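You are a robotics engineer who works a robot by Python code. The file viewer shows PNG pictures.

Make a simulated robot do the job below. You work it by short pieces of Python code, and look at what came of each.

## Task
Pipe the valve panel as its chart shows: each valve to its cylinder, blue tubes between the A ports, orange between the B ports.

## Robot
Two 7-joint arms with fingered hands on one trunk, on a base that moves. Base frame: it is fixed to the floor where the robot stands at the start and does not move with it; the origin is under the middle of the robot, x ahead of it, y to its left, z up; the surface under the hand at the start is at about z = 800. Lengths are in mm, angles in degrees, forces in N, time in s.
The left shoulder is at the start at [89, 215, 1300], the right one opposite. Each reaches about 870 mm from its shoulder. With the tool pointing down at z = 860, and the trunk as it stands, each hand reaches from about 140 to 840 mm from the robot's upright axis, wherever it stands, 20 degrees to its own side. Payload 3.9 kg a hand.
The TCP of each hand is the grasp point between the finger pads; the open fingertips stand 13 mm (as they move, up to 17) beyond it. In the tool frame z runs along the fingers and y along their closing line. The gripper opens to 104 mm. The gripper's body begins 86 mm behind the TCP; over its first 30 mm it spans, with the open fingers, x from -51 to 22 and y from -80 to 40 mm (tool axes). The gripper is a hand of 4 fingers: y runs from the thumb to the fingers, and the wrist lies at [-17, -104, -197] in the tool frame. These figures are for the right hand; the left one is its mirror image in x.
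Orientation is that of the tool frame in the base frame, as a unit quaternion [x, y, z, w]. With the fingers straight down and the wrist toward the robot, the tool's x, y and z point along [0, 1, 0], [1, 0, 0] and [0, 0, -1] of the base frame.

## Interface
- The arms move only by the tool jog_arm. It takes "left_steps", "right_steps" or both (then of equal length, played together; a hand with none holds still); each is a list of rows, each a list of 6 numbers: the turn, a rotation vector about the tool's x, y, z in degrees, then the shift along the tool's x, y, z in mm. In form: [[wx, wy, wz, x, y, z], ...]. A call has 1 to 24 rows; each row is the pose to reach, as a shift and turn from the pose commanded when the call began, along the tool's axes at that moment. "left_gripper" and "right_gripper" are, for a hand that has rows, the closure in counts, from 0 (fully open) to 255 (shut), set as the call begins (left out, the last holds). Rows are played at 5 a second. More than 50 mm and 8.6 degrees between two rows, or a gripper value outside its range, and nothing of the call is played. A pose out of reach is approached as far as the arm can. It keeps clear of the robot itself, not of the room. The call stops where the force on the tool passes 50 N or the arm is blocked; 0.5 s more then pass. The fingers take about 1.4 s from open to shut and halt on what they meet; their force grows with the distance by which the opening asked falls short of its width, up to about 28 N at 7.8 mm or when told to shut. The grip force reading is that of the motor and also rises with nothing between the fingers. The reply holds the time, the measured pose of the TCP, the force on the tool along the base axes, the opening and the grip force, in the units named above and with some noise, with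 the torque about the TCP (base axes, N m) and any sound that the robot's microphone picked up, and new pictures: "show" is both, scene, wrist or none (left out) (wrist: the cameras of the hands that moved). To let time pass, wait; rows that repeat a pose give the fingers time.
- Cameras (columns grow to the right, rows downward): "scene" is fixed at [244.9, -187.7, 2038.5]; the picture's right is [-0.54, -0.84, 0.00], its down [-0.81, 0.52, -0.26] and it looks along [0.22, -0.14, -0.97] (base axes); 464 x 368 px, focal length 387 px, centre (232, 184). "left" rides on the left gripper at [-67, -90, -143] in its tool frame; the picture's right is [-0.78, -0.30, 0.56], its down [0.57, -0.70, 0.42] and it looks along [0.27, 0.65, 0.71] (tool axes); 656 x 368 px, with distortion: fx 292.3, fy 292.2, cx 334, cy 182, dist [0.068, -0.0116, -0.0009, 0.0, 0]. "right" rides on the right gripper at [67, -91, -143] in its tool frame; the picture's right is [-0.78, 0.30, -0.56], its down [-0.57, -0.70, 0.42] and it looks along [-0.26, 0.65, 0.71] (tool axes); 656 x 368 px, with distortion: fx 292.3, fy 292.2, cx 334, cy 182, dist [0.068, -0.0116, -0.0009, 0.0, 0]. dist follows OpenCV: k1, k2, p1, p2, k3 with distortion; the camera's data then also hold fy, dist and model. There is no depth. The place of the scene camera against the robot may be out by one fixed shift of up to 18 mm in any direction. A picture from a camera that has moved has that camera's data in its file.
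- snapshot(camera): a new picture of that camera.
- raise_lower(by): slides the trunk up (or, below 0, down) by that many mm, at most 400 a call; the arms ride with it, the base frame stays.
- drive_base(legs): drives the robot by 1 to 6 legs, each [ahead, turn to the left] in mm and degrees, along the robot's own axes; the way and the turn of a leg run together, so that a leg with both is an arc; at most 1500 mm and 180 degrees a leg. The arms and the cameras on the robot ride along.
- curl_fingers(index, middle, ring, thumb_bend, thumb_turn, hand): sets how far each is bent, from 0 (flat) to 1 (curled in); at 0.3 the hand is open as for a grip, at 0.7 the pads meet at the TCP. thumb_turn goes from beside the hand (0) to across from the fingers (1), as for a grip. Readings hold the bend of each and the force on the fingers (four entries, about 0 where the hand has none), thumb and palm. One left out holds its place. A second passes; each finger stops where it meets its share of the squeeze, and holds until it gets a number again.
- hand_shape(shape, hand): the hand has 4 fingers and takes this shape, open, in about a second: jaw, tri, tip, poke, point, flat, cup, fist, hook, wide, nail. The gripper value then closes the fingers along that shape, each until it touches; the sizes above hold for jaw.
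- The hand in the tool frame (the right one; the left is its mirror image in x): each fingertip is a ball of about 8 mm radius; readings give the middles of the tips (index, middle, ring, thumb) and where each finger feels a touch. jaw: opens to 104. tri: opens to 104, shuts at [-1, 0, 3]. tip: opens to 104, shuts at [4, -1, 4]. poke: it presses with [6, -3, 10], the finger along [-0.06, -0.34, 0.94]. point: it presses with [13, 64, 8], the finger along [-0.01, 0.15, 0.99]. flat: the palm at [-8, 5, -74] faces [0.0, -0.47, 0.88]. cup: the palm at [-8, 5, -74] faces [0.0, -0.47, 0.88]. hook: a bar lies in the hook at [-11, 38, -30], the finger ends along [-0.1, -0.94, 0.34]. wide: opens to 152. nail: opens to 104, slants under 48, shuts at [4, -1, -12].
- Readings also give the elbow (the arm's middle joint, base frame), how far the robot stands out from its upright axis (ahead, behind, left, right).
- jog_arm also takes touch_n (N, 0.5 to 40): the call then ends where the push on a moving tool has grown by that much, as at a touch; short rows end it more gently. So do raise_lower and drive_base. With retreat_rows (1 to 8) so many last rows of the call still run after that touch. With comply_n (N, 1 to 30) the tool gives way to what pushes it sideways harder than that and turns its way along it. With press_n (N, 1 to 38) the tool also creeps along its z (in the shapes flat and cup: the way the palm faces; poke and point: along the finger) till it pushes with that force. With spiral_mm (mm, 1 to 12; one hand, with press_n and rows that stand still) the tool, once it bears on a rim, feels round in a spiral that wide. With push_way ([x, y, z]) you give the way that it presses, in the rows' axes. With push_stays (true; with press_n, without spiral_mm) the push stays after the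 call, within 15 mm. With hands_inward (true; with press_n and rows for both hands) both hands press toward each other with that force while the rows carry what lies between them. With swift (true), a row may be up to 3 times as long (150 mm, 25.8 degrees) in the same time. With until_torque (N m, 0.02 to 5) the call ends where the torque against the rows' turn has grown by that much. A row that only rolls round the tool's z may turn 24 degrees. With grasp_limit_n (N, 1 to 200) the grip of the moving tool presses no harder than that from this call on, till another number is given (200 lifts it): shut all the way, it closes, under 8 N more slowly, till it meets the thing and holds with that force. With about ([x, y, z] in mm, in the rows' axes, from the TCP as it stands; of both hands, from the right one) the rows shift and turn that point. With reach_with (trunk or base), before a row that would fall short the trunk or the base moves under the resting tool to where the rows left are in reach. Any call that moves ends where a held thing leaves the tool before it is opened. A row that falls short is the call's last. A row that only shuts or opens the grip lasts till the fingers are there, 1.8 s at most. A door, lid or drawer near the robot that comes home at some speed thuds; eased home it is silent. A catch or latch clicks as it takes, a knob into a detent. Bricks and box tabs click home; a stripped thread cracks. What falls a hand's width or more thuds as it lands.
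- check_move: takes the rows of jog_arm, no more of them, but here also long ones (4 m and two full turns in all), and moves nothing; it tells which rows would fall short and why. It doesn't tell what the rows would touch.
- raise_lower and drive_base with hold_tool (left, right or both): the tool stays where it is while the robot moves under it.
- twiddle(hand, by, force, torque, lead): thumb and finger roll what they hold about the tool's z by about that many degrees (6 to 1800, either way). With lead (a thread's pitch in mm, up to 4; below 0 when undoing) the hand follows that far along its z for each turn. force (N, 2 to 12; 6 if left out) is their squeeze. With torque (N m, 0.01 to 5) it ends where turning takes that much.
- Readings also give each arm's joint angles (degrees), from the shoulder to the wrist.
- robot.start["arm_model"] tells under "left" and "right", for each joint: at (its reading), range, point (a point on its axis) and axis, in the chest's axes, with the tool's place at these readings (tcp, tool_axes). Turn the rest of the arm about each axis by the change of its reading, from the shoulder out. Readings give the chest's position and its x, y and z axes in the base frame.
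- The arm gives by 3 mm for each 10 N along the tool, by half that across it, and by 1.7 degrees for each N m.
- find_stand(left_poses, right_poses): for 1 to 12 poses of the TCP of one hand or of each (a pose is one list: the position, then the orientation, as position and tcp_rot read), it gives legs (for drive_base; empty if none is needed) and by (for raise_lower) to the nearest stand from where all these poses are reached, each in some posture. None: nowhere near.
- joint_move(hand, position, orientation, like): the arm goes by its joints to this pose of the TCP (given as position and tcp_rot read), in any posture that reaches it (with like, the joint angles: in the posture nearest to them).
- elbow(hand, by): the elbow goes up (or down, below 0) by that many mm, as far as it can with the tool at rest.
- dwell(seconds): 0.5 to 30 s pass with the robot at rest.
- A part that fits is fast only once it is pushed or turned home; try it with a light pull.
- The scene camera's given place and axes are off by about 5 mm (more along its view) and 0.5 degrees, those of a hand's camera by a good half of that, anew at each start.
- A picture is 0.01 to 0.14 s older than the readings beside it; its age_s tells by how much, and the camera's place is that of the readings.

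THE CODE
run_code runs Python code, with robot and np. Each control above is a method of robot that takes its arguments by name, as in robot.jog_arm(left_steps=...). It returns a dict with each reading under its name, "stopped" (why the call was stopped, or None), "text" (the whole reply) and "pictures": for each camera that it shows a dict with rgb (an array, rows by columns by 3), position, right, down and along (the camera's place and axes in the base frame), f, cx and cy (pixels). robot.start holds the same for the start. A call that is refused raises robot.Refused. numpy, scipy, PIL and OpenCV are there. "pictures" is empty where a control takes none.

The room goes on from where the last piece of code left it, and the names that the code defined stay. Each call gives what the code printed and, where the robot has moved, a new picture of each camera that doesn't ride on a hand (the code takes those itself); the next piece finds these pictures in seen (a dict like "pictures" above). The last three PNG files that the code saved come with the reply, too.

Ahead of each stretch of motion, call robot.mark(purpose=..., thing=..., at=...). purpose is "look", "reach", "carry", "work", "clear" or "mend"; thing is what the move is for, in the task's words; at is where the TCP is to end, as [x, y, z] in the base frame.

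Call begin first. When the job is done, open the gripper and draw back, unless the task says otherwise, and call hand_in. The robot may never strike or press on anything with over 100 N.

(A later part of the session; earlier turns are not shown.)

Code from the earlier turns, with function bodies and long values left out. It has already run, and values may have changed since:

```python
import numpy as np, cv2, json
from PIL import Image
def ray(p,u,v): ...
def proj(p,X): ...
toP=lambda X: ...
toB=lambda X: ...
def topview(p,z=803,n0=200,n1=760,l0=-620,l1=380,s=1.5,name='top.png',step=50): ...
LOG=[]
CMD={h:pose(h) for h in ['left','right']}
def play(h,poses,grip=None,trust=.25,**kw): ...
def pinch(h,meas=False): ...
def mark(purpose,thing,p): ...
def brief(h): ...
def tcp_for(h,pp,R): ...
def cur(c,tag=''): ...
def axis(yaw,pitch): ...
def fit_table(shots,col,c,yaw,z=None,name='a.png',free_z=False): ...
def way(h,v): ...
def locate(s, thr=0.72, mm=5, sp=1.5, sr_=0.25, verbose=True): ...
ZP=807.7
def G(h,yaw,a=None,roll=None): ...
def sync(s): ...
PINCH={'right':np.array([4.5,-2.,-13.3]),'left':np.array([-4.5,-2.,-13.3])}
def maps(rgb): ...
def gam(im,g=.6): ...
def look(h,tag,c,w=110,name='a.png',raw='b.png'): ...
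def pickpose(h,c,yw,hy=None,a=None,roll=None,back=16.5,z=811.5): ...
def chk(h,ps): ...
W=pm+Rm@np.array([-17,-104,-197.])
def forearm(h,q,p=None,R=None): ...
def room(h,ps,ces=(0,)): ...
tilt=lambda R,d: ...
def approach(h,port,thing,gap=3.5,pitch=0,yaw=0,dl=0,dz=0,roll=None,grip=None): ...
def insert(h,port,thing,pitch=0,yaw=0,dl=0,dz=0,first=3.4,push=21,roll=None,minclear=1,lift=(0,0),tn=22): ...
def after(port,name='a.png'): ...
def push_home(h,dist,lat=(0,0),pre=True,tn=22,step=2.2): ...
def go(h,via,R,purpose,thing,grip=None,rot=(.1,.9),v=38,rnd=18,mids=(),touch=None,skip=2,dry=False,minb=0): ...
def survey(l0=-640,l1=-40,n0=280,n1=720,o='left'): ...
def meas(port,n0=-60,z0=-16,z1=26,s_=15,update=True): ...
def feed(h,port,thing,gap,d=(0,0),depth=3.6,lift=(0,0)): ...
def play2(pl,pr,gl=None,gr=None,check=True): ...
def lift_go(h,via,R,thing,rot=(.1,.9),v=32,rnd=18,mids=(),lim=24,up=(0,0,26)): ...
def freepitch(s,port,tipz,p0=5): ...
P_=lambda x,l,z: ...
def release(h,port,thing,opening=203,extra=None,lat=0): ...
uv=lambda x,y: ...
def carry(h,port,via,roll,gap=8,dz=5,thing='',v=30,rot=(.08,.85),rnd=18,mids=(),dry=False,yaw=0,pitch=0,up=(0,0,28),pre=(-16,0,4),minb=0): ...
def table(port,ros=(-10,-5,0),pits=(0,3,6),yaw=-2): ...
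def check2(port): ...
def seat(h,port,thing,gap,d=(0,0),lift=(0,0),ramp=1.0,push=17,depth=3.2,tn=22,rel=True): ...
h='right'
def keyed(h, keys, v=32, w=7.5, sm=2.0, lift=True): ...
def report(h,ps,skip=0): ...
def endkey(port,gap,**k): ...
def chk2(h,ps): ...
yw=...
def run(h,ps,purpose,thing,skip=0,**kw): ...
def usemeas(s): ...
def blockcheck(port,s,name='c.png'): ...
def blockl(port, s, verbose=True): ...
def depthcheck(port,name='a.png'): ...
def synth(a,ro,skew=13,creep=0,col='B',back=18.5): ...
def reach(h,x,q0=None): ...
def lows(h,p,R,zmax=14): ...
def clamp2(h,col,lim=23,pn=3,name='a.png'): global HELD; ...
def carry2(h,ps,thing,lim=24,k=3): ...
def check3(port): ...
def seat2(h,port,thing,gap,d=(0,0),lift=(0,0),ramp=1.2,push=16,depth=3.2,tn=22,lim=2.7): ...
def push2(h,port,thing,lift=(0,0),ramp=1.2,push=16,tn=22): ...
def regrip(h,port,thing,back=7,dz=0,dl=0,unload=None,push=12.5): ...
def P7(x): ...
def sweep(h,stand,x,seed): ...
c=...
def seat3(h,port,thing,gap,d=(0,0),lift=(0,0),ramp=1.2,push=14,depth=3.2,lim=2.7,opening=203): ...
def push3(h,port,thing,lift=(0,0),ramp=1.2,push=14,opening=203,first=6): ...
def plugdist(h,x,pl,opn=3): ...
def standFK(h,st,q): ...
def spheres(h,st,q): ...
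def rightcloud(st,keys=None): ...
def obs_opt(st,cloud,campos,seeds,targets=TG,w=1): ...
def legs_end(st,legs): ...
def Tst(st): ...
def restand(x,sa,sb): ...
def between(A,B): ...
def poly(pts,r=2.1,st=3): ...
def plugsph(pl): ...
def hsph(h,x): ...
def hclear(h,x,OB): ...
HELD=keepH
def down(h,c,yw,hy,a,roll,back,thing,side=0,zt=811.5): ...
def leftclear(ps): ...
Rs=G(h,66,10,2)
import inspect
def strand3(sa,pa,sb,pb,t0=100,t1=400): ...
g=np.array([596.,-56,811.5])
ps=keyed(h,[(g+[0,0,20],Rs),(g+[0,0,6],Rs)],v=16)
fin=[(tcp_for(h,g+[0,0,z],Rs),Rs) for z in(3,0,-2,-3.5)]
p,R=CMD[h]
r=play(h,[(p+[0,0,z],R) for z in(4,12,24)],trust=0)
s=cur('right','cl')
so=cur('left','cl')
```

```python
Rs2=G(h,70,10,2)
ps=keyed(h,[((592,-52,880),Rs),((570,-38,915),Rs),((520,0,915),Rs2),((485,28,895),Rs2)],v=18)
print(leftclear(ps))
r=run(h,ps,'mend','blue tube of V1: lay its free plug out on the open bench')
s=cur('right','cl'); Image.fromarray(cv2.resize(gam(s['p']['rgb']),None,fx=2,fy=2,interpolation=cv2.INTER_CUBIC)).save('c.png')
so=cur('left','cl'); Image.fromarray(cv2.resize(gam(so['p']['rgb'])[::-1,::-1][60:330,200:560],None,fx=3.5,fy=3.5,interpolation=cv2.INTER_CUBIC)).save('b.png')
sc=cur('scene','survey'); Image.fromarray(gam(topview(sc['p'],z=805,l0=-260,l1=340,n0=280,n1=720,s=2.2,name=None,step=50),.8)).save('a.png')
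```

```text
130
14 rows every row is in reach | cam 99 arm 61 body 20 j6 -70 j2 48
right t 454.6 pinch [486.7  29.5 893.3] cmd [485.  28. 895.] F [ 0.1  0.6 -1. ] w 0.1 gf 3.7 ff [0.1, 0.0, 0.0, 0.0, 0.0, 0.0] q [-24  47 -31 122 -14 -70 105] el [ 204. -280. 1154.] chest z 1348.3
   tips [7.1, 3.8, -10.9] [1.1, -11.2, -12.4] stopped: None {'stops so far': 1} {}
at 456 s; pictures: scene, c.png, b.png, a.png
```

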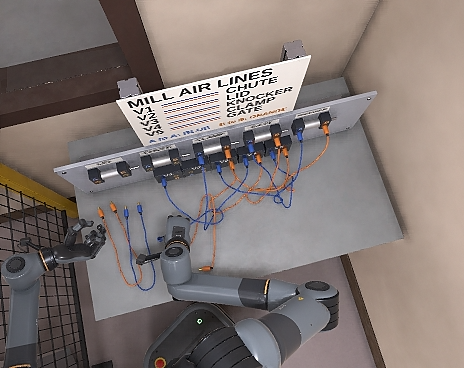

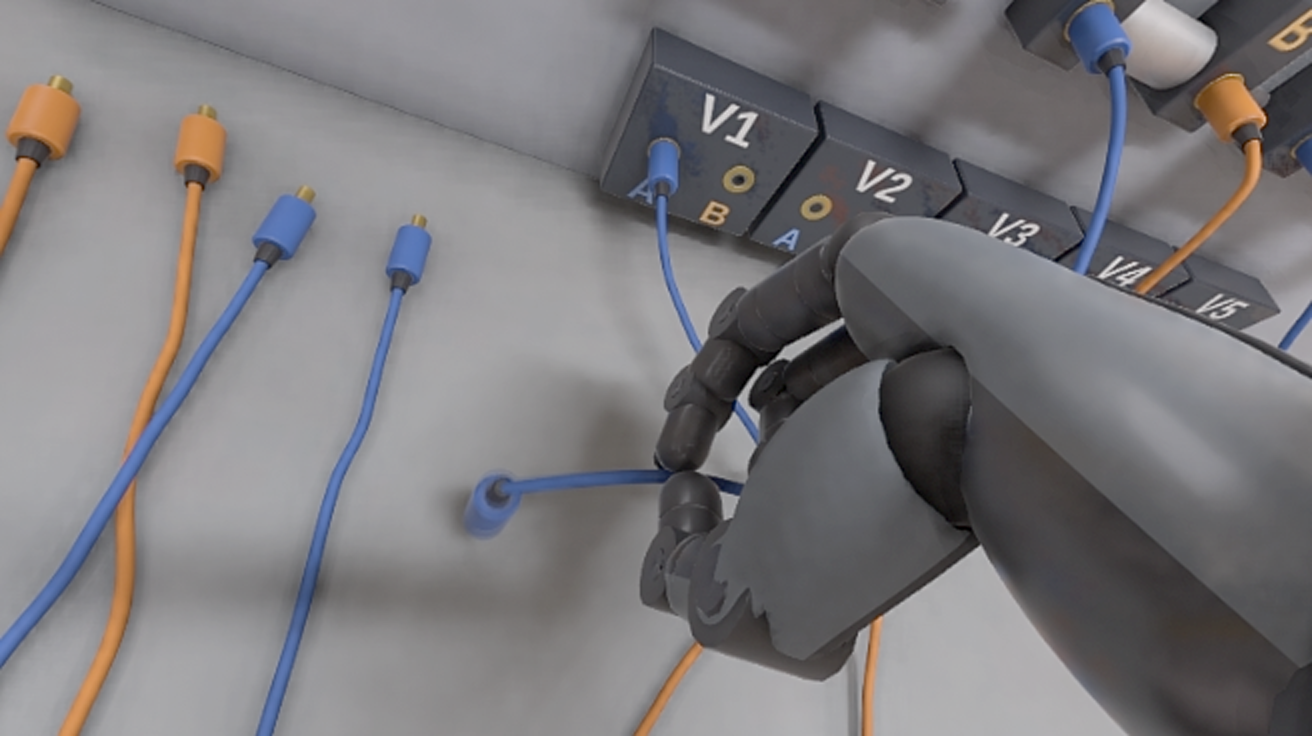

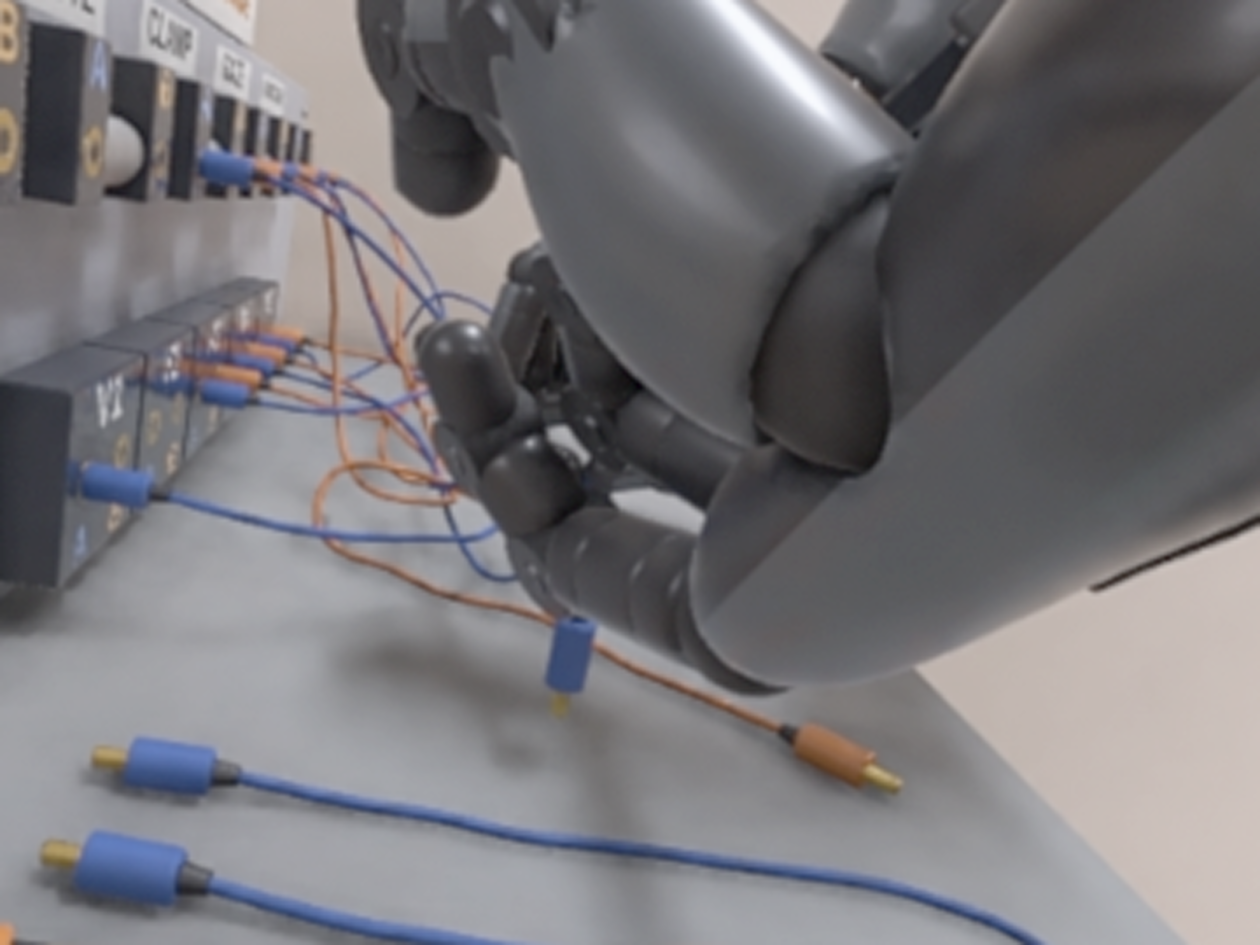

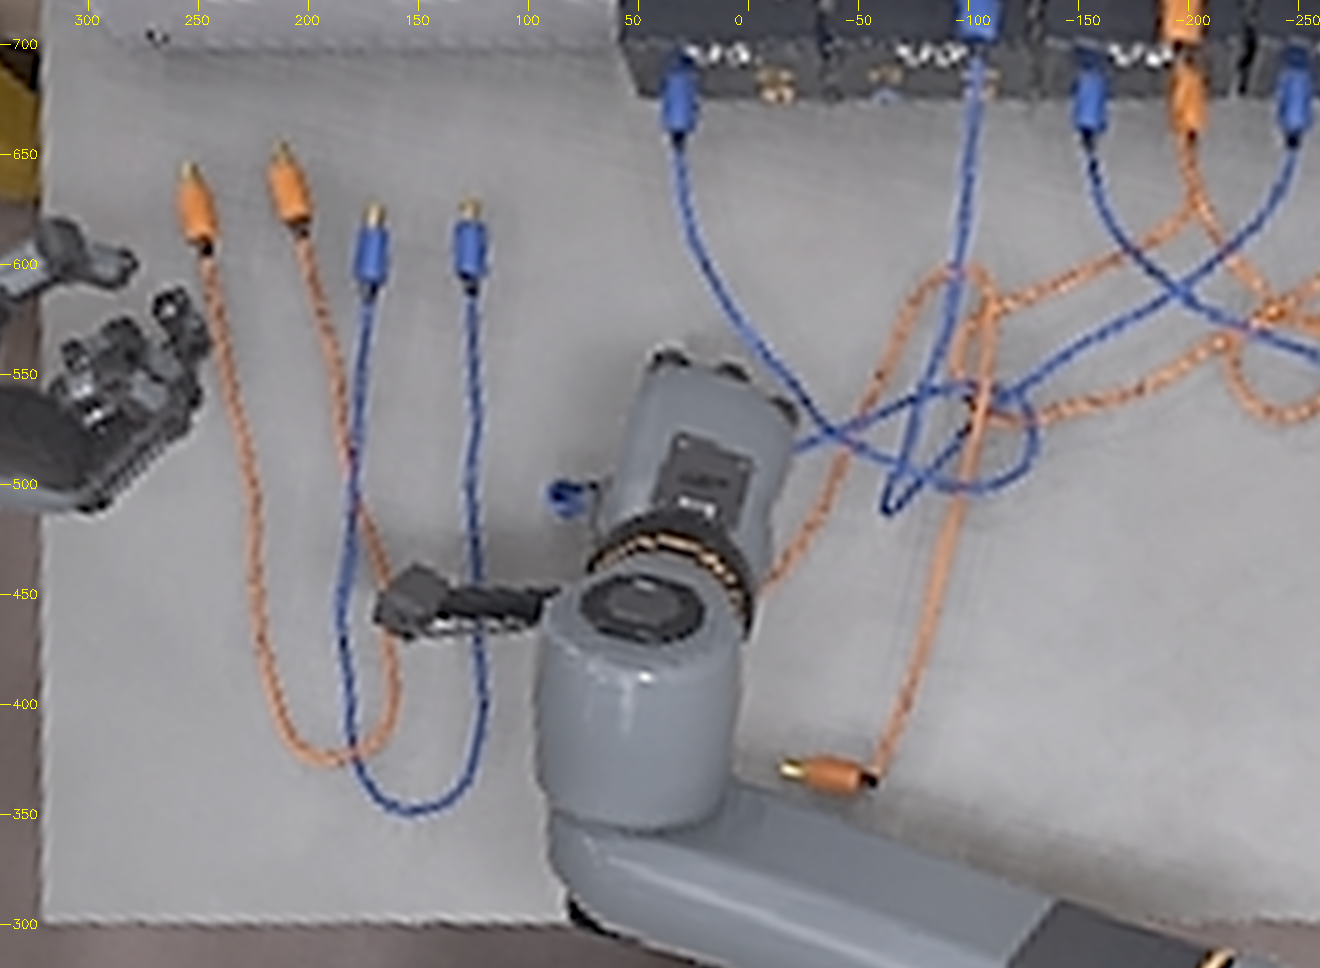

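```python
s=cur('right','cl'); locate(s); so=cur('left','cl'); locate(so,thr=.75)
Image.fromarray(cv2.resize(gam(s['p']['rgb'][180:320,200:400]),None,fx=5,fy=5,interpolation=cv2.INTER_CUBIC)).save('c.png')
Image.fromarray(cv2.resize(gam(so['p']['rgb'])[::-1,::-1][200:300,320:420],None,fx=8,fy=8,interpolation=cv2.INTER_CUBIC)).save('b.png')
o,d=ray(s['pk'],250,244); o=toP(o); d=toP(d)
for z in (850,860,870,880): 
    X=o+d*(z-o[2])/d[2]; q=proj(so['pk'],toB(np.array([X,X-[0,0,45]]))); print(X.round(),(np.array([655,367])-q-[320,200])*8)
```

```text
locate [ 0.15  1.17 -1.42  0.1   0.12  0.11] {'V1B': (0.96, [-0.1, -0.0]), 'V2A': (0.94, [0.2, -0.0])}
locate [ 0.04 -0.19  2.24  0.   -0.13  0.02] {'LIDA': (0.97, [0.0, -0.0]), 'LIDB': (0.93, [-0.0, -0.0]), 'CHUTEA': (0.9, [-0.1, -0.2]), 'CHUTEB': (0.82, [0.0, 0.2])}
[488.  73. 850.] [[334.36 304.78]
 [280.21 581.47]]
[485.  74. 860.] [[372.42 248.41]
 [316.59 529.07]]
[481.  75. 870.] [[411.31 190.93]
 [353.69 475.74]]
[478.  76. 880.] [[451.05 132.29]
 [391.55 421.43]]
at 456 s; pictures: c.png, b.png
```

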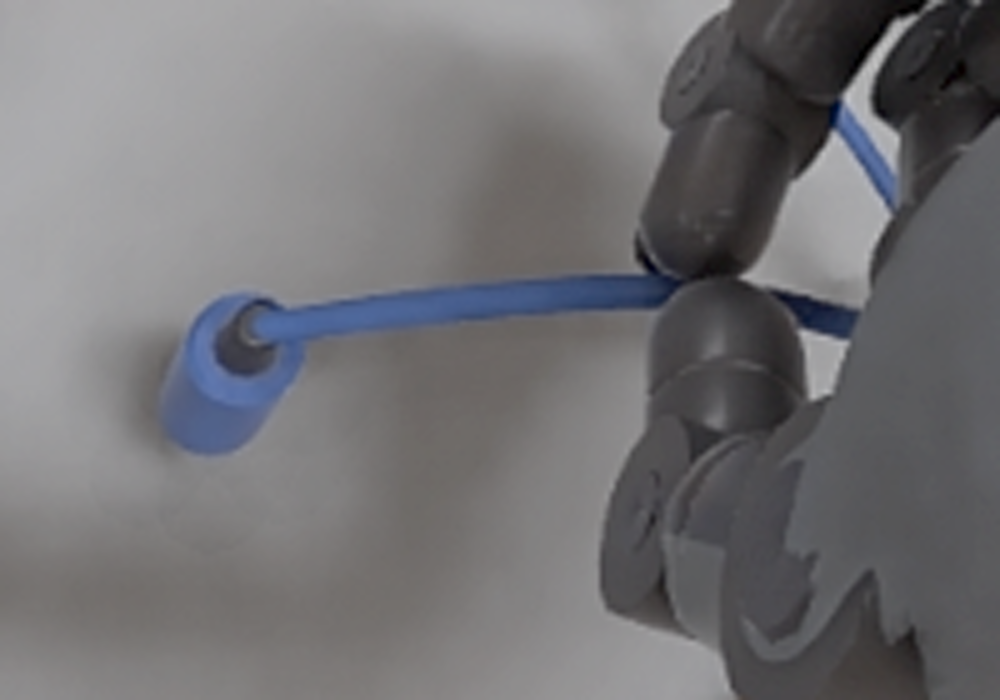

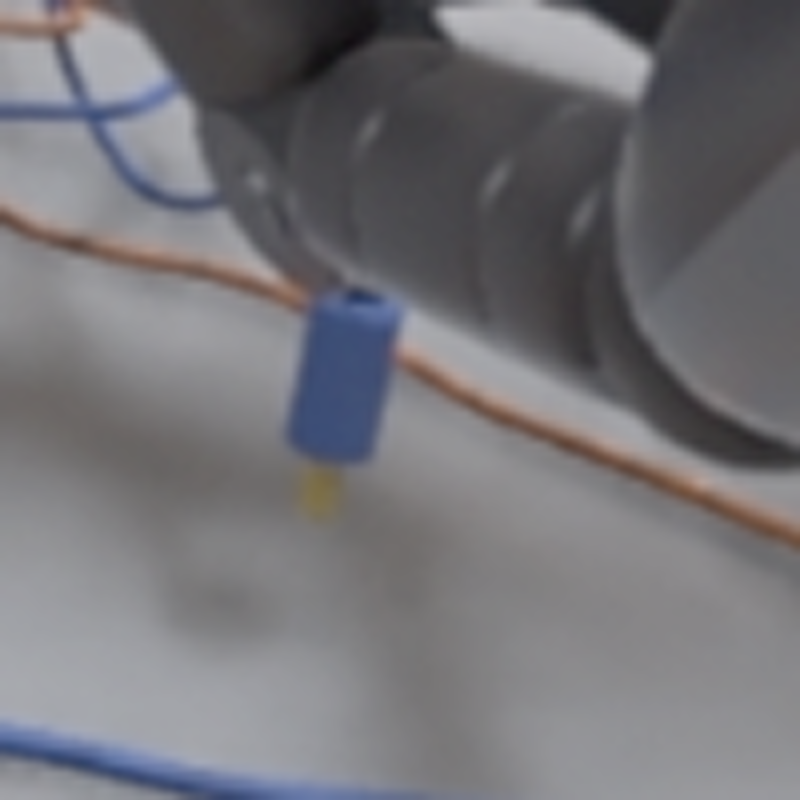

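```python
ps=keyed(h,[((483,24,879),Rs2),((477,8,866),Rs2),((471,-6,845),Rs2),((469,-12,822),Rs2)],v=10)
r=run(h,ps,'mend','blue tube of V1: lay its free plug out on the open bench')
s=cur('right','cl'); Image.fromarray(cv2.resize(gam(s['p']['rgb']),None,fx=2,fy=2,interpolation=cv2.INTER_CUBIC)).save('c.png')
so=cur('left','cl'); Image.fromarray(cv2.resize(gam(so['p']['rgb'])[::-1,::-1][60:330,200:560],None,fx=3.5,fy=3.5,interpolation=cv2.INTER_CUBIC)).save('b.png')
sc=cur('scene','survey'); Image.fromarray(gam(topview(sc['p'],z=805,l0=-260,l1=340,n0=280,n1=720,s=2.2,name=None,step=50),.8)).save('a.png')
```

```text
11 rows every row is in reach | cam 99 arm 61 body 53 j6 -69 j2 46
right t 458.7 pinch [468.4 -11.6 820.7] cmd [469. -12. 822.] F [ 0.1 -0.8  0. ] w 0.1 gf 3.4 ff [0.0, 0.0, 0.0, 0.0, 0.0, 0.1] q [-28  46 -33 110 -21 -56 112] el [ 186. -281. 1156.] chest z 1349.2
   tips [7.1, 3.8, -10.9] [1.1, -11.2, -12.4] stopped: None {'stops so far': 1} {}
at 459 s; pictures: scene, c.png, b.png, a.png
```

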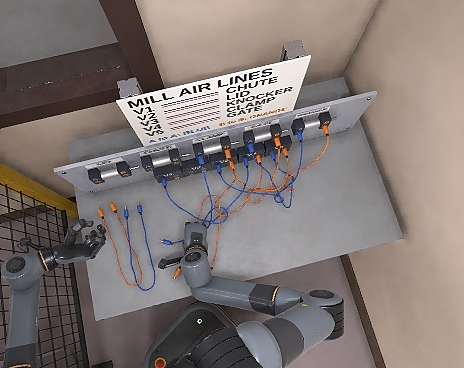

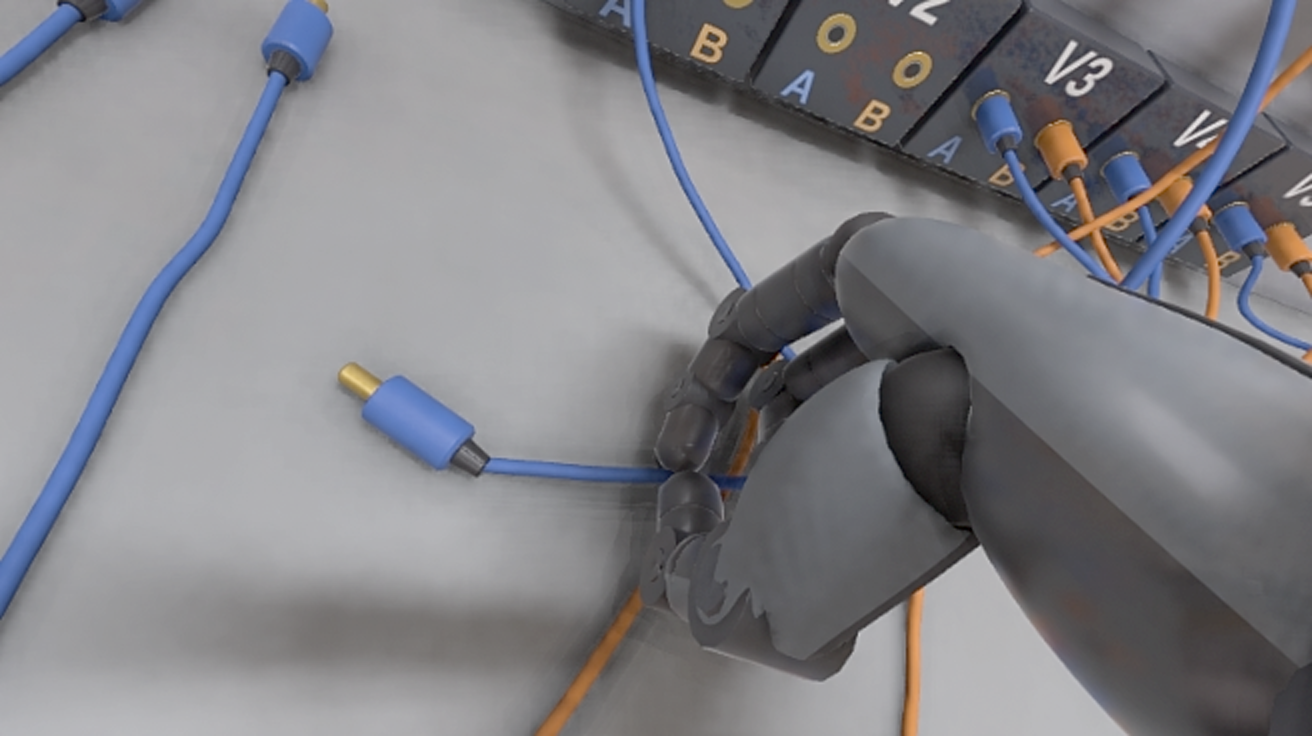

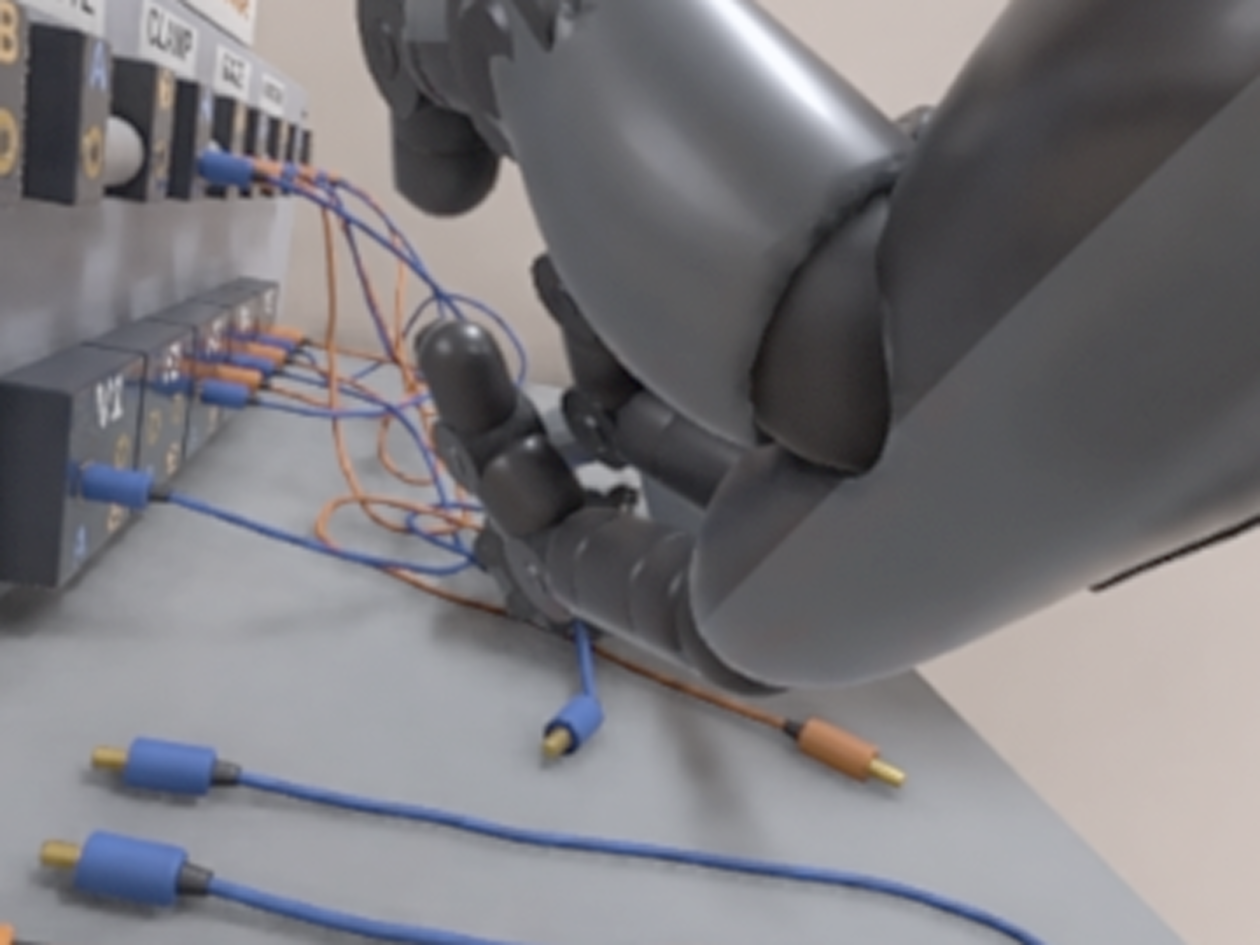

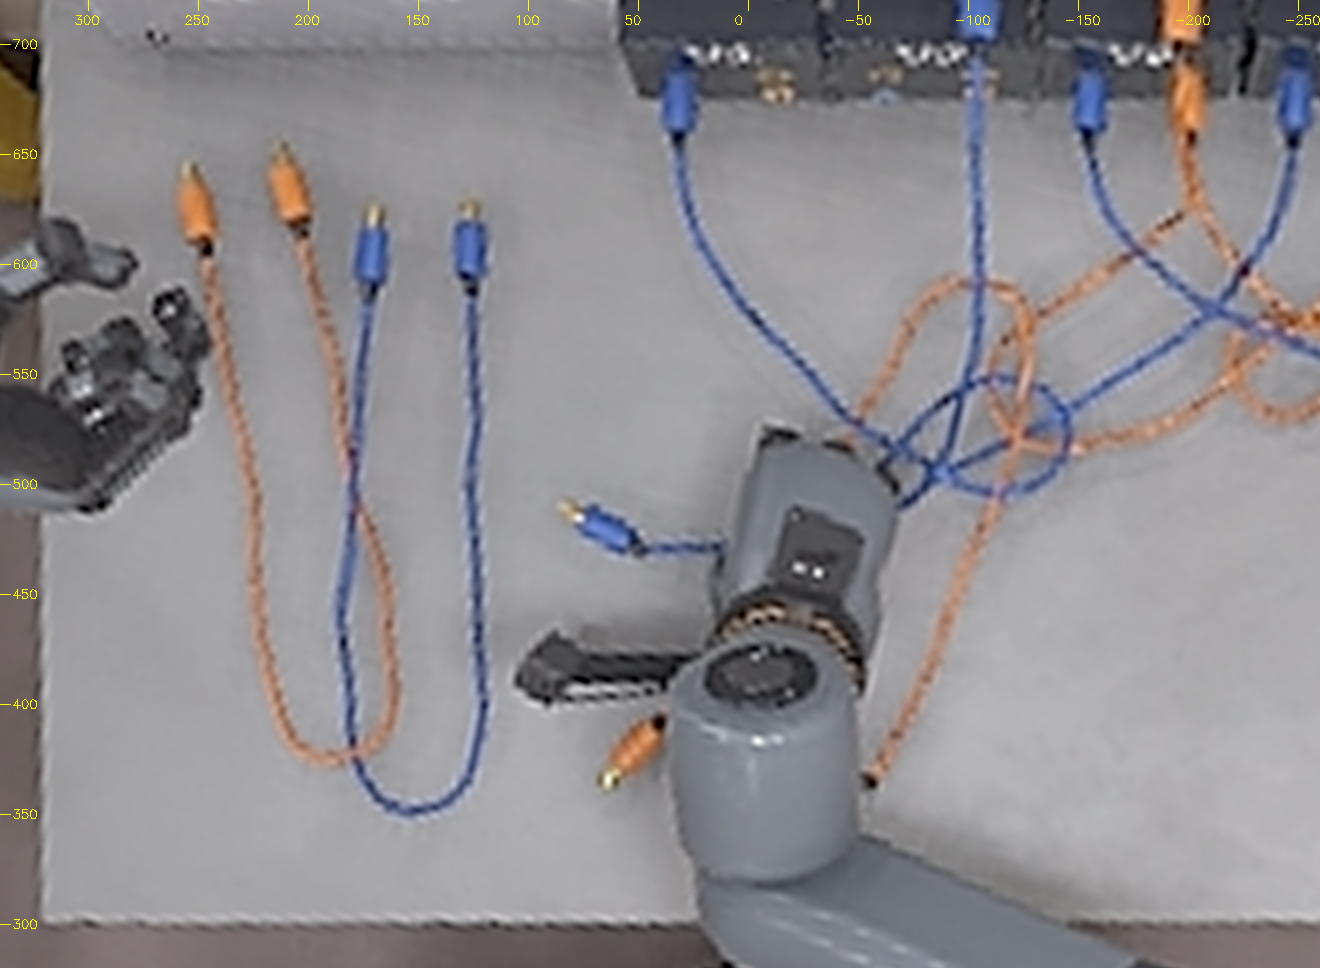

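```python
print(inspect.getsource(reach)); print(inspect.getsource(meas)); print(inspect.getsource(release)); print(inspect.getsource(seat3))
locate(s); s['pc']=s['pk']
c,yw=fit_table([s],'blue',np.array([483,73]),62); print(c,yw)
```

```text
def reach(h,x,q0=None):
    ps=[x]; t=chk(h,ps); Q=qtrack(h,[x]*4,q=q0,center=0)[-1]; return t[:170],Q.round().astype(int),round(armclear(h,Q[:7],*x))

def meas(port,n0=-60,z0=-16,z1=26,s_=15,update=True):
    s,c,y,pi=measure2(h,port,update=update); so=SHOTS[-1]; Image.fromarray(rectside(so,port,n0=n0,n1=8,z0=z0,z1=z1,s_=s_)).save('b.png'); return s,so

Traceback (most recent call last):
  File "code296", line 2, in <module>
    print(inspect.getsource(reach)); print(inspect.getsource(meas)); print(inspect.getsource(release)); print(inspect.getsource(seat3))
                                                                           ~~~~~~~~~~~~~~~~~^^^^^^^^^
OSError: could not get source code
at 459 s; pictures: none, as the robot has not moved
```

```python
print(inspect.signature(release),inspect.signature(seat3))
locate(s); s['pc']=s['pk']
c,yw=fit_table([s],'blue',np.array([483,73]),62); print(c,yw)
# history of openings at picks
W=[(L['t'],L.get('right_gripper_width')) for L in LOG[-70:]]; print([(t,round(w)) for t,w in W if w is not None])
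for a,ro in((25,6),(26,10)):
    p,R=pickpose(h,c,yw,yw-11,a,ro,17.5); print(a,ro,lows(h,p,R,18), reach(h,(p,R)))
```

```text
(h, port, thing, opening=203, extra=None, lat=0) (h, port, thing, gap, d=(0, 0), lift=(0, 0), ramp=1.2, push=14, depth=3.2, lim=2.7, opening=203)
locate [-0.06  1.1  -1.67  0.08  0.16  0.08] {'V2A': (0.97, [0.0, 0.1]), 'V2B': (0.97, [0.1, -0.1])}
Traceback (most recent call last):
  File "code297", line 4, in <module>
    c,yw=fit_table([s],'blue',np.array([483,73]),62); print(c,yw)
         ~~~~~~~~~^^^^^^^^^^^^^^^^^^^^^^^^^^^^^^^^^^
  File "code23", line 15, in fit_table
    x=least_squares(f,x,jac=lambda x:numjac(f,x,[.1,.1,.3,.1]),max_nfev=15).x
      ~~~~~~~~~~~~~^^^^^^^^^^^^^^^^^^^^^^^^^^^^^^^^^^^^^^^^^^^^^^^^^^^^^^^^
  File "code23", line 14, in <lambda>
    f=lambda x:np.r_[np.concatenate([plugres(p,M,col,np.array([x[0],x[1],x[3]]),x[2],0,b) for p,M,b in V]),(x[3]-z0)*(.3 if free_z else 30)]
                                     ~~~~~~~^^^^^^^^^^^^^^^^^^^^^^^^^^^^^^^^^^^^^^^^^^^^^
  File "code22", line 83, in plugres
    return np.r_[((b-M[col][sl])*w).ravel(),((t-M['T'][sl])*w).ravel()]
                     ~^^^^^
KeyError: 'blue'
at 459 s; pictures: none, as the robot has not moved
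```

```python
print(HELD['col'], maps(s['p']['rgb']).keys())
c,yw=fit_table([s],'B',np.array([483,73]),62); print(c,yw)
W=[(L['t'],L.get('right_gripper_width')) for L in LOG[-70:]]; print([(t,round(w)) for t,w in W if w is not None])
for a,ro in((25,6),(26,10)):
    p,R=pickpose(h,c,yw,yw-11,a,ro,17.5); print(a,ro,lows(h,p,R,18), reach(h,(p,R)))
```

```text
B dict_keys(['B', 'O', 'T'])
[481.43  69.68 807.7 ] 61.41220568832114
[(325.3, 2), (326.8, 2), (327.9, 2), (331.0, 20), (332.4, 8), (334.1, 6), (335.2, 6), (335.9, 9), (339.9, 22), (341.0, 22), (342.2, 22), (343.9, 6), (345.4, 5), (348.6, 3), (349.3, 2), (350.8, 2), (352.9, 1), (354.2, 1), (356.0, 20), (356.7, 10), (358.8, 6), (359.5, 5), (361.8, 20), (363.3, 6), (364.4, 6), (366.4, 6), (367.2, 6), (369.5, 21), (370.0, 20), (371.3, 4), (373.6, 5), (375.3, 5), (376.4, 16), (379.8, 24), (381.1, 24), (382.1, 24), (384.0, 6), (396.3, 5), (399.8, 4), (400.7, 4), (402.5, 4), (403.7, 3), (405.3, 4), (406.4, 4), (407.1, 7), (408.7, 22), (414.7, 22), (417.8, 22), (420.3, 22), (422.0, 23), (423.1, 23), (424.2, 23), (425.9, 7), (427.6, 3), (428.8, 3), (433.7, 3), (436.3, 3), (437.4, 3), (438.7, 3), (439.9, 3), (441.3, 2), (442.4, 2), (443.1, 5), (446.9, 14), (447.9, 14), (449.0, 15), (450.3, 0), (451.4, 0), (454.6, 0), (458.7, 0)]
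25 6 [('thIP', [446, 66], 10, np.float64(9.9)), ('thD', [454, 63], 8, np.float64(6.4)), ('iDIP', [493, 39], 8, np.float64(8.6)), ('mPIP', [486, 15], 10, np.float64(8.6)), ('mDIP', [465, 31], 9, np.float64(14.2)), ('rPIP', [469, 1], 10, np.float64(2.5)), ('rDIP', [451, 16], 9, np.float64(8.1))] ('every row is in reach', array([-25,  29, -32, 102, -32, -58, 131,   0]), 61)
26 10 [('thIP', [447, 66], 10, np.float64(11.7)), ('thD', [454, 62], 8, np.float64(7.7)), ('iDIP', [494, 38], 8, np.float64(6.8)), ('iPIP', [506, 20], 10, np.float64(15.7)), ('mPIP', [486, 14], 10, np.float64(5.7)), ('mDIP', [465, 30], 9, np.float64(13.2)), ('rPIP', [469, 1], 10, np.float64(-0.4)), ('rDIP', [451, 16], 9, np.float64(6.8))] ('every row is in reach', array([-26,  30, -31, 104, -27, -56, 130,   0]), 61)
at 459 s; pictures: scene, a.png
```

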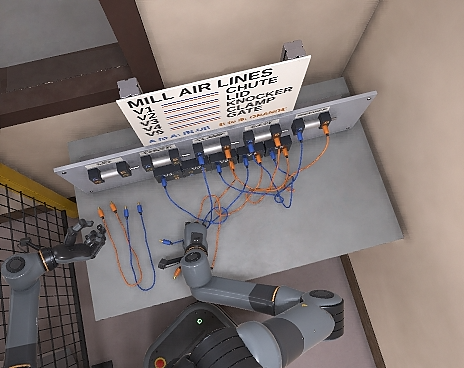

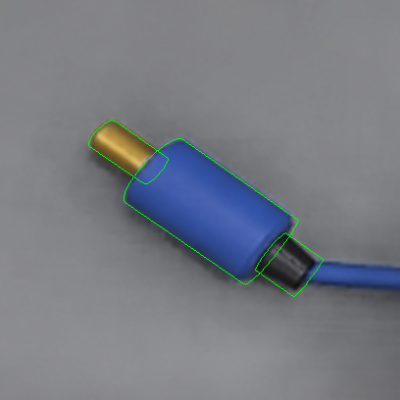

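```python
sync(s); g=pinch(h); hy=58; Rg=G(h,hy,25,5); gp=np.r_[c[:2],ZP]-17.5*axis(yw,0)[:,0]
ps=keyed(h,[(g+[0,2,14],Rs2),((471,20,850),G(h,64,18,3)),((gp[0],gp[1],842),Rg)],v=16)
ps=[CMD[h]]+ps
r=run(h,ps,'reach','free plug of the V1 blue tube',grip=196)
s=look(h,'hov',c,w=90,name='c.png'); sync(s); c,yw=fit_table([s],'B',c,yw); print(c,yw)
```

```text
9 rows every row is in reach | cam 99 arm 61 body 53 j6 -58 j2 35
right t 461.4 pinch [473.6  53.4 841.3] cmd [473.1  54.3 842. ] F [0.  0.2 0.1] w 23.7 gf 0.1 ff [0.0, 0.0, 0.0, 0.0, 0.0, 0.1] q [-27  34 -32 110 -28 -57 125] el [ 158. -245. 1119.] chest z 1349.3
   tips [9.1, 19.3, -12.3] [1.4, -20.0, -13.1] stopped: None {'stops so far': 1} {}
locate [ 0.28  0.82 -0.41 -0.01  0.04  0.1 ] {'V1B': (0.97, [-0.0, -0.0]), 'V2A': (0.95, [0.1, 0.0]), 'V2B': (0.96, [-0.0, 0.0])}
[480.41  65.14 807.7 ] 38.556281103480856
at 461 s; pictures: scene, b.png, c.png, a.png
```

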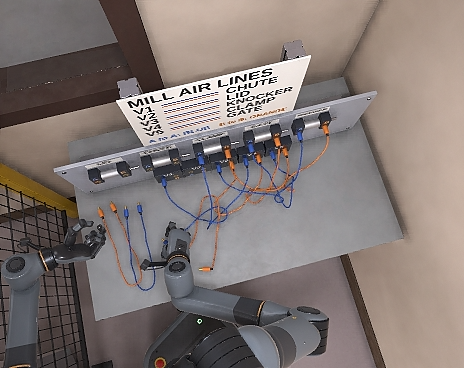

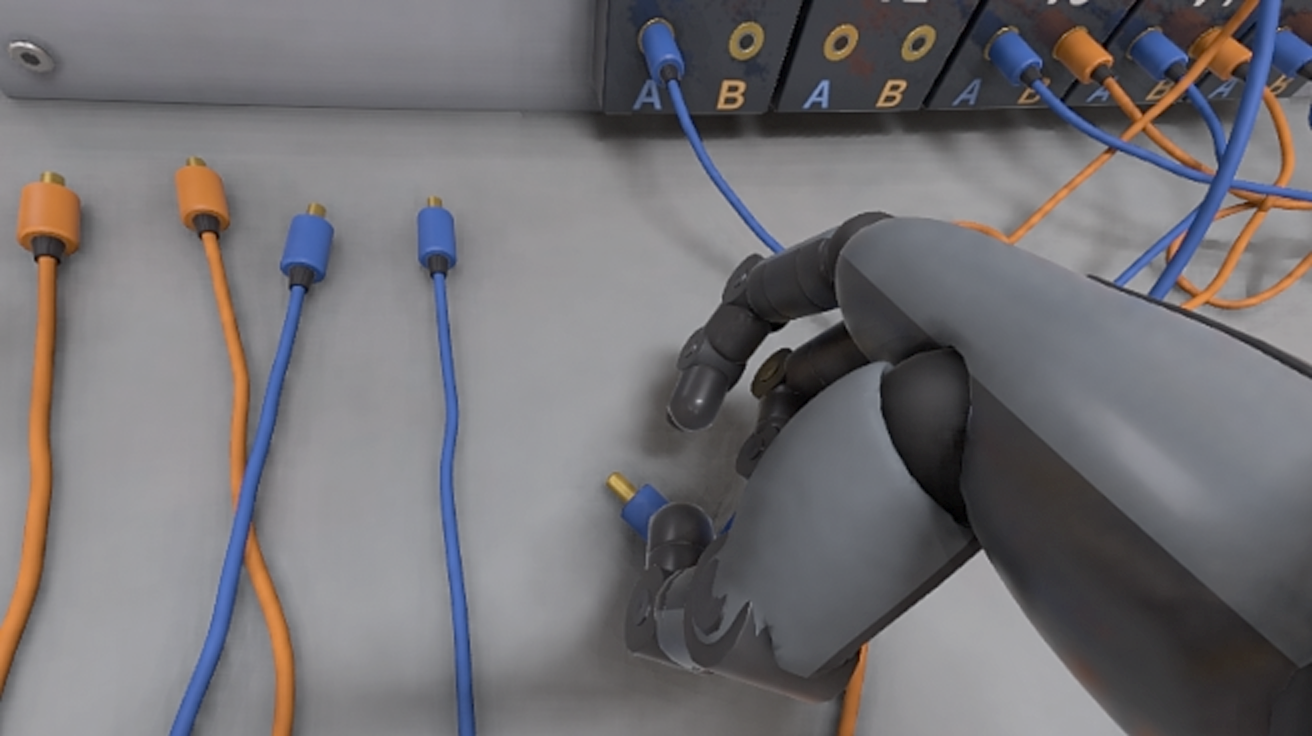

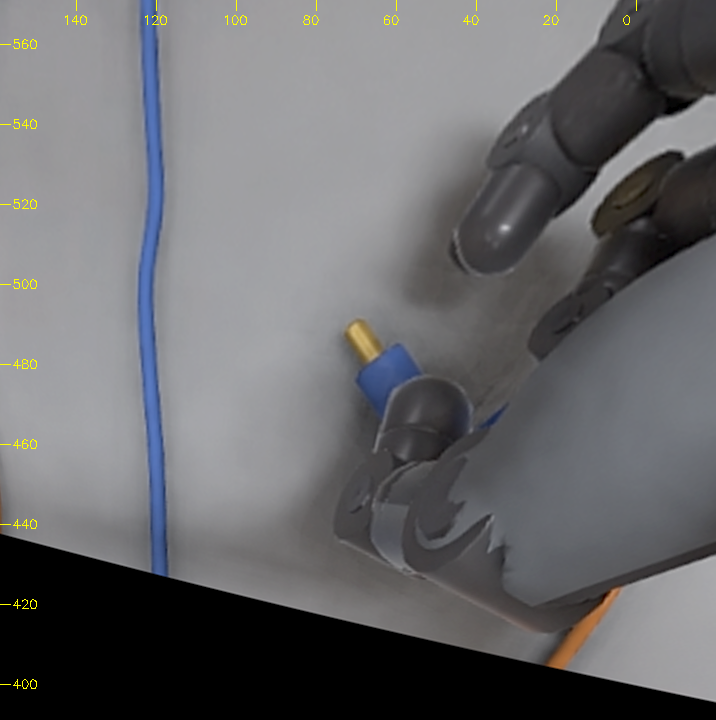

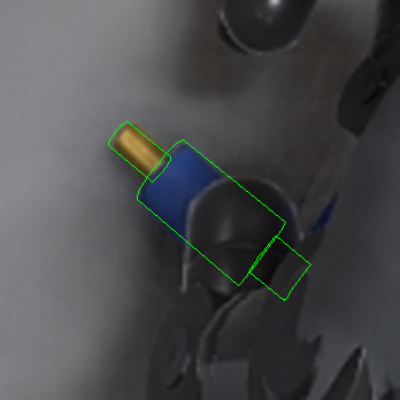

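```python
so=cur('left','cl'); locate(so,thr=.75); so['pc']=so['pk']
Image.fromarray(cv2.resize(gam(so['p']['rgb'])[::-1,::-1][190:310,290:450],None,fx=7,fy=7,interpolation=cv2.INTER_CUBIC)).save('b.png')
c2,yw2=fit_table([so],'B',c,35); print(c2,yw2)
Image.fromarray(gam(topview(so['pk'],z=806,l0=-70,l1=130,n0=380,n1=580,s=4,name=None,step=20),.7)).save('c.png')
```

```text
locate [ 0.09 -0.17  2.18  0.05 -0.12  0.04] {'LIDA': (0.97, [0.0, -0.0]), 'LIDB': (0.94, [0.0, -0.0]), 'CHUTEA': (0.92, [-0.0, -0.2]), 'CHUTEB': (0.81, [-0.0, 0.2])}
[480.6   65.11 807.7 ] 38.93412047791784
at 461 s; pictures: b.png, a.png, c.png
```

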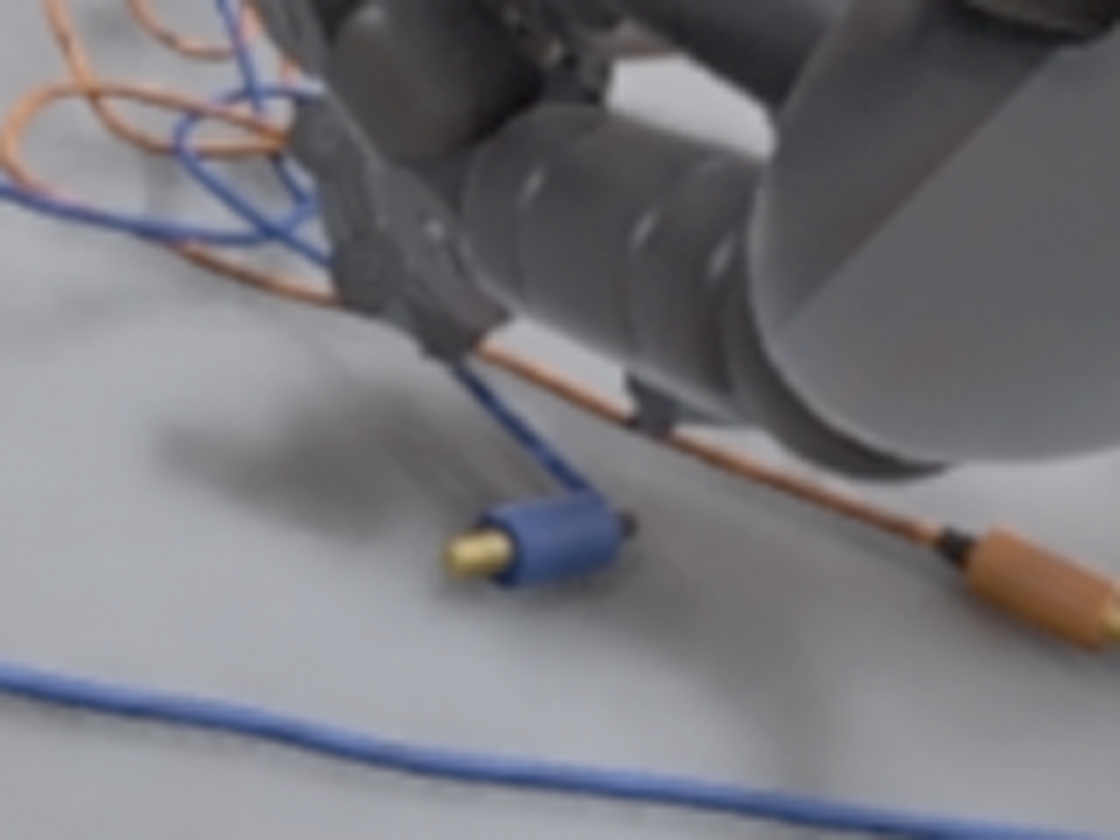

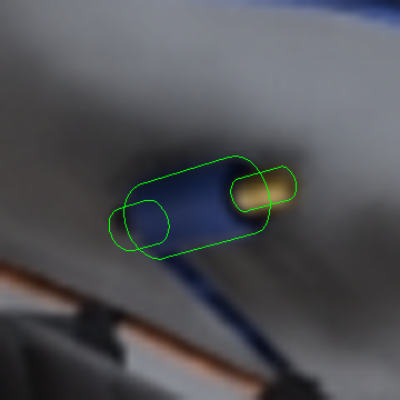

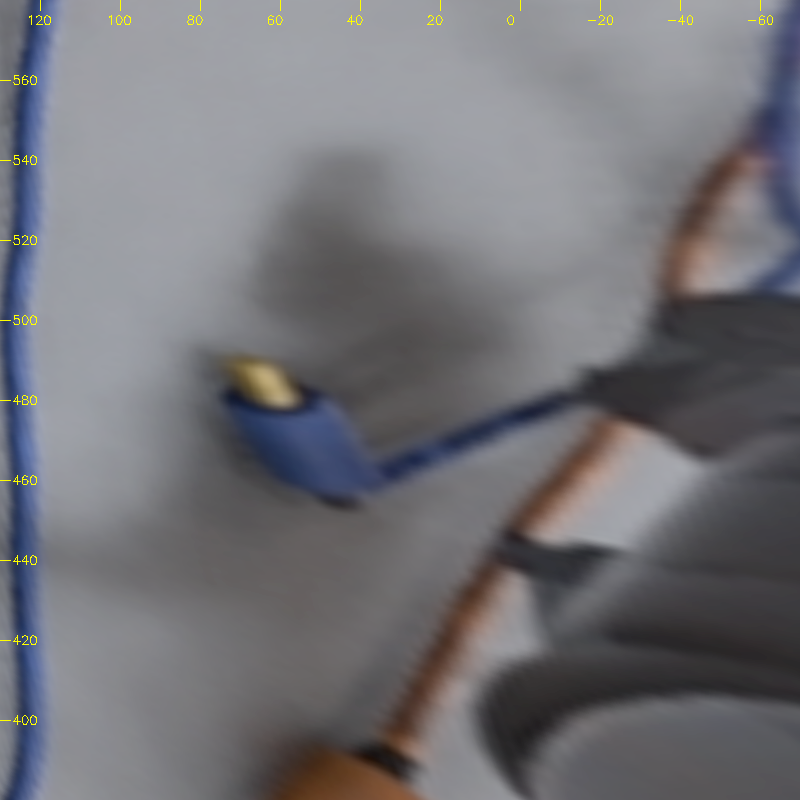

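```python
c=(c+c2)/2; yw=38.7
p,R=pickpose(h,c,yw,40,25,3,17.5); print(lows(h,p,R,18))
if down(h,c,yw,40,25,3,17.5,'free plug of the V1 blue tube'):
    s=cur(h,'dn'); locate(s); s['pc']=s['pk']; c1,y1=fit_table([s],'B',c,yw); pt,Rt=s['true']; print(c1,y1,'pinch in plug axes',axis(y1,0).T@(pt+Rt@PINCH[h]-c1))
    Image.fromarray(cv2.resize(gam(s['p']['rgb'][130:330,220:440]),None,fx=5,fy=5,interpolation=cv2.INTER_CUBIC)).save('c.png')
```

```text
[('thIP', [442, 71], 10, np.float64(8.4)), ('thD', [450, 66], 8, np.float64(5.4)), ('iDIP', [484, 35], 8, np.float64(10.0)), ('mPIP', [472, 13], 10, np.float64(10.4)), ('mDIP', [454, 33], 9, np.float64(14.6)), ('rPIP', [453, 3], 10, np.float64(4.0)), ('rDIP', [438, 21], 9, np.float64(8.5))]
right t 464.2 pinch [466.5  53.  810.2] cmd [466.8  54.2 809. ] F [ 0.1 -0.2  0.3] w 23.8 gf 0.1 ff [0.0, 0.0, 0.0, 0.0, 0.7, 0.0] q [-24  22 -33  99 -38 -66 138] el [ 137. -192. 1094.] chest z 1349.6
   tips [9.1, 19.3, -12.3] [1.4, -20.0, -13.1] stopped: None {'stops so far': 1} {'right_touch': [None, None, None, [-3.7, -12.6, -6.4]]}
locate [0. 0. 0. 0. 0. 0.] {}
[479.81  65.08 807.7 ] 34.87482671037389 pinch in plug axes [-16.86  -1.53   1.3 ]
at 464 s; pictures: scene, a.png, c.png
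```

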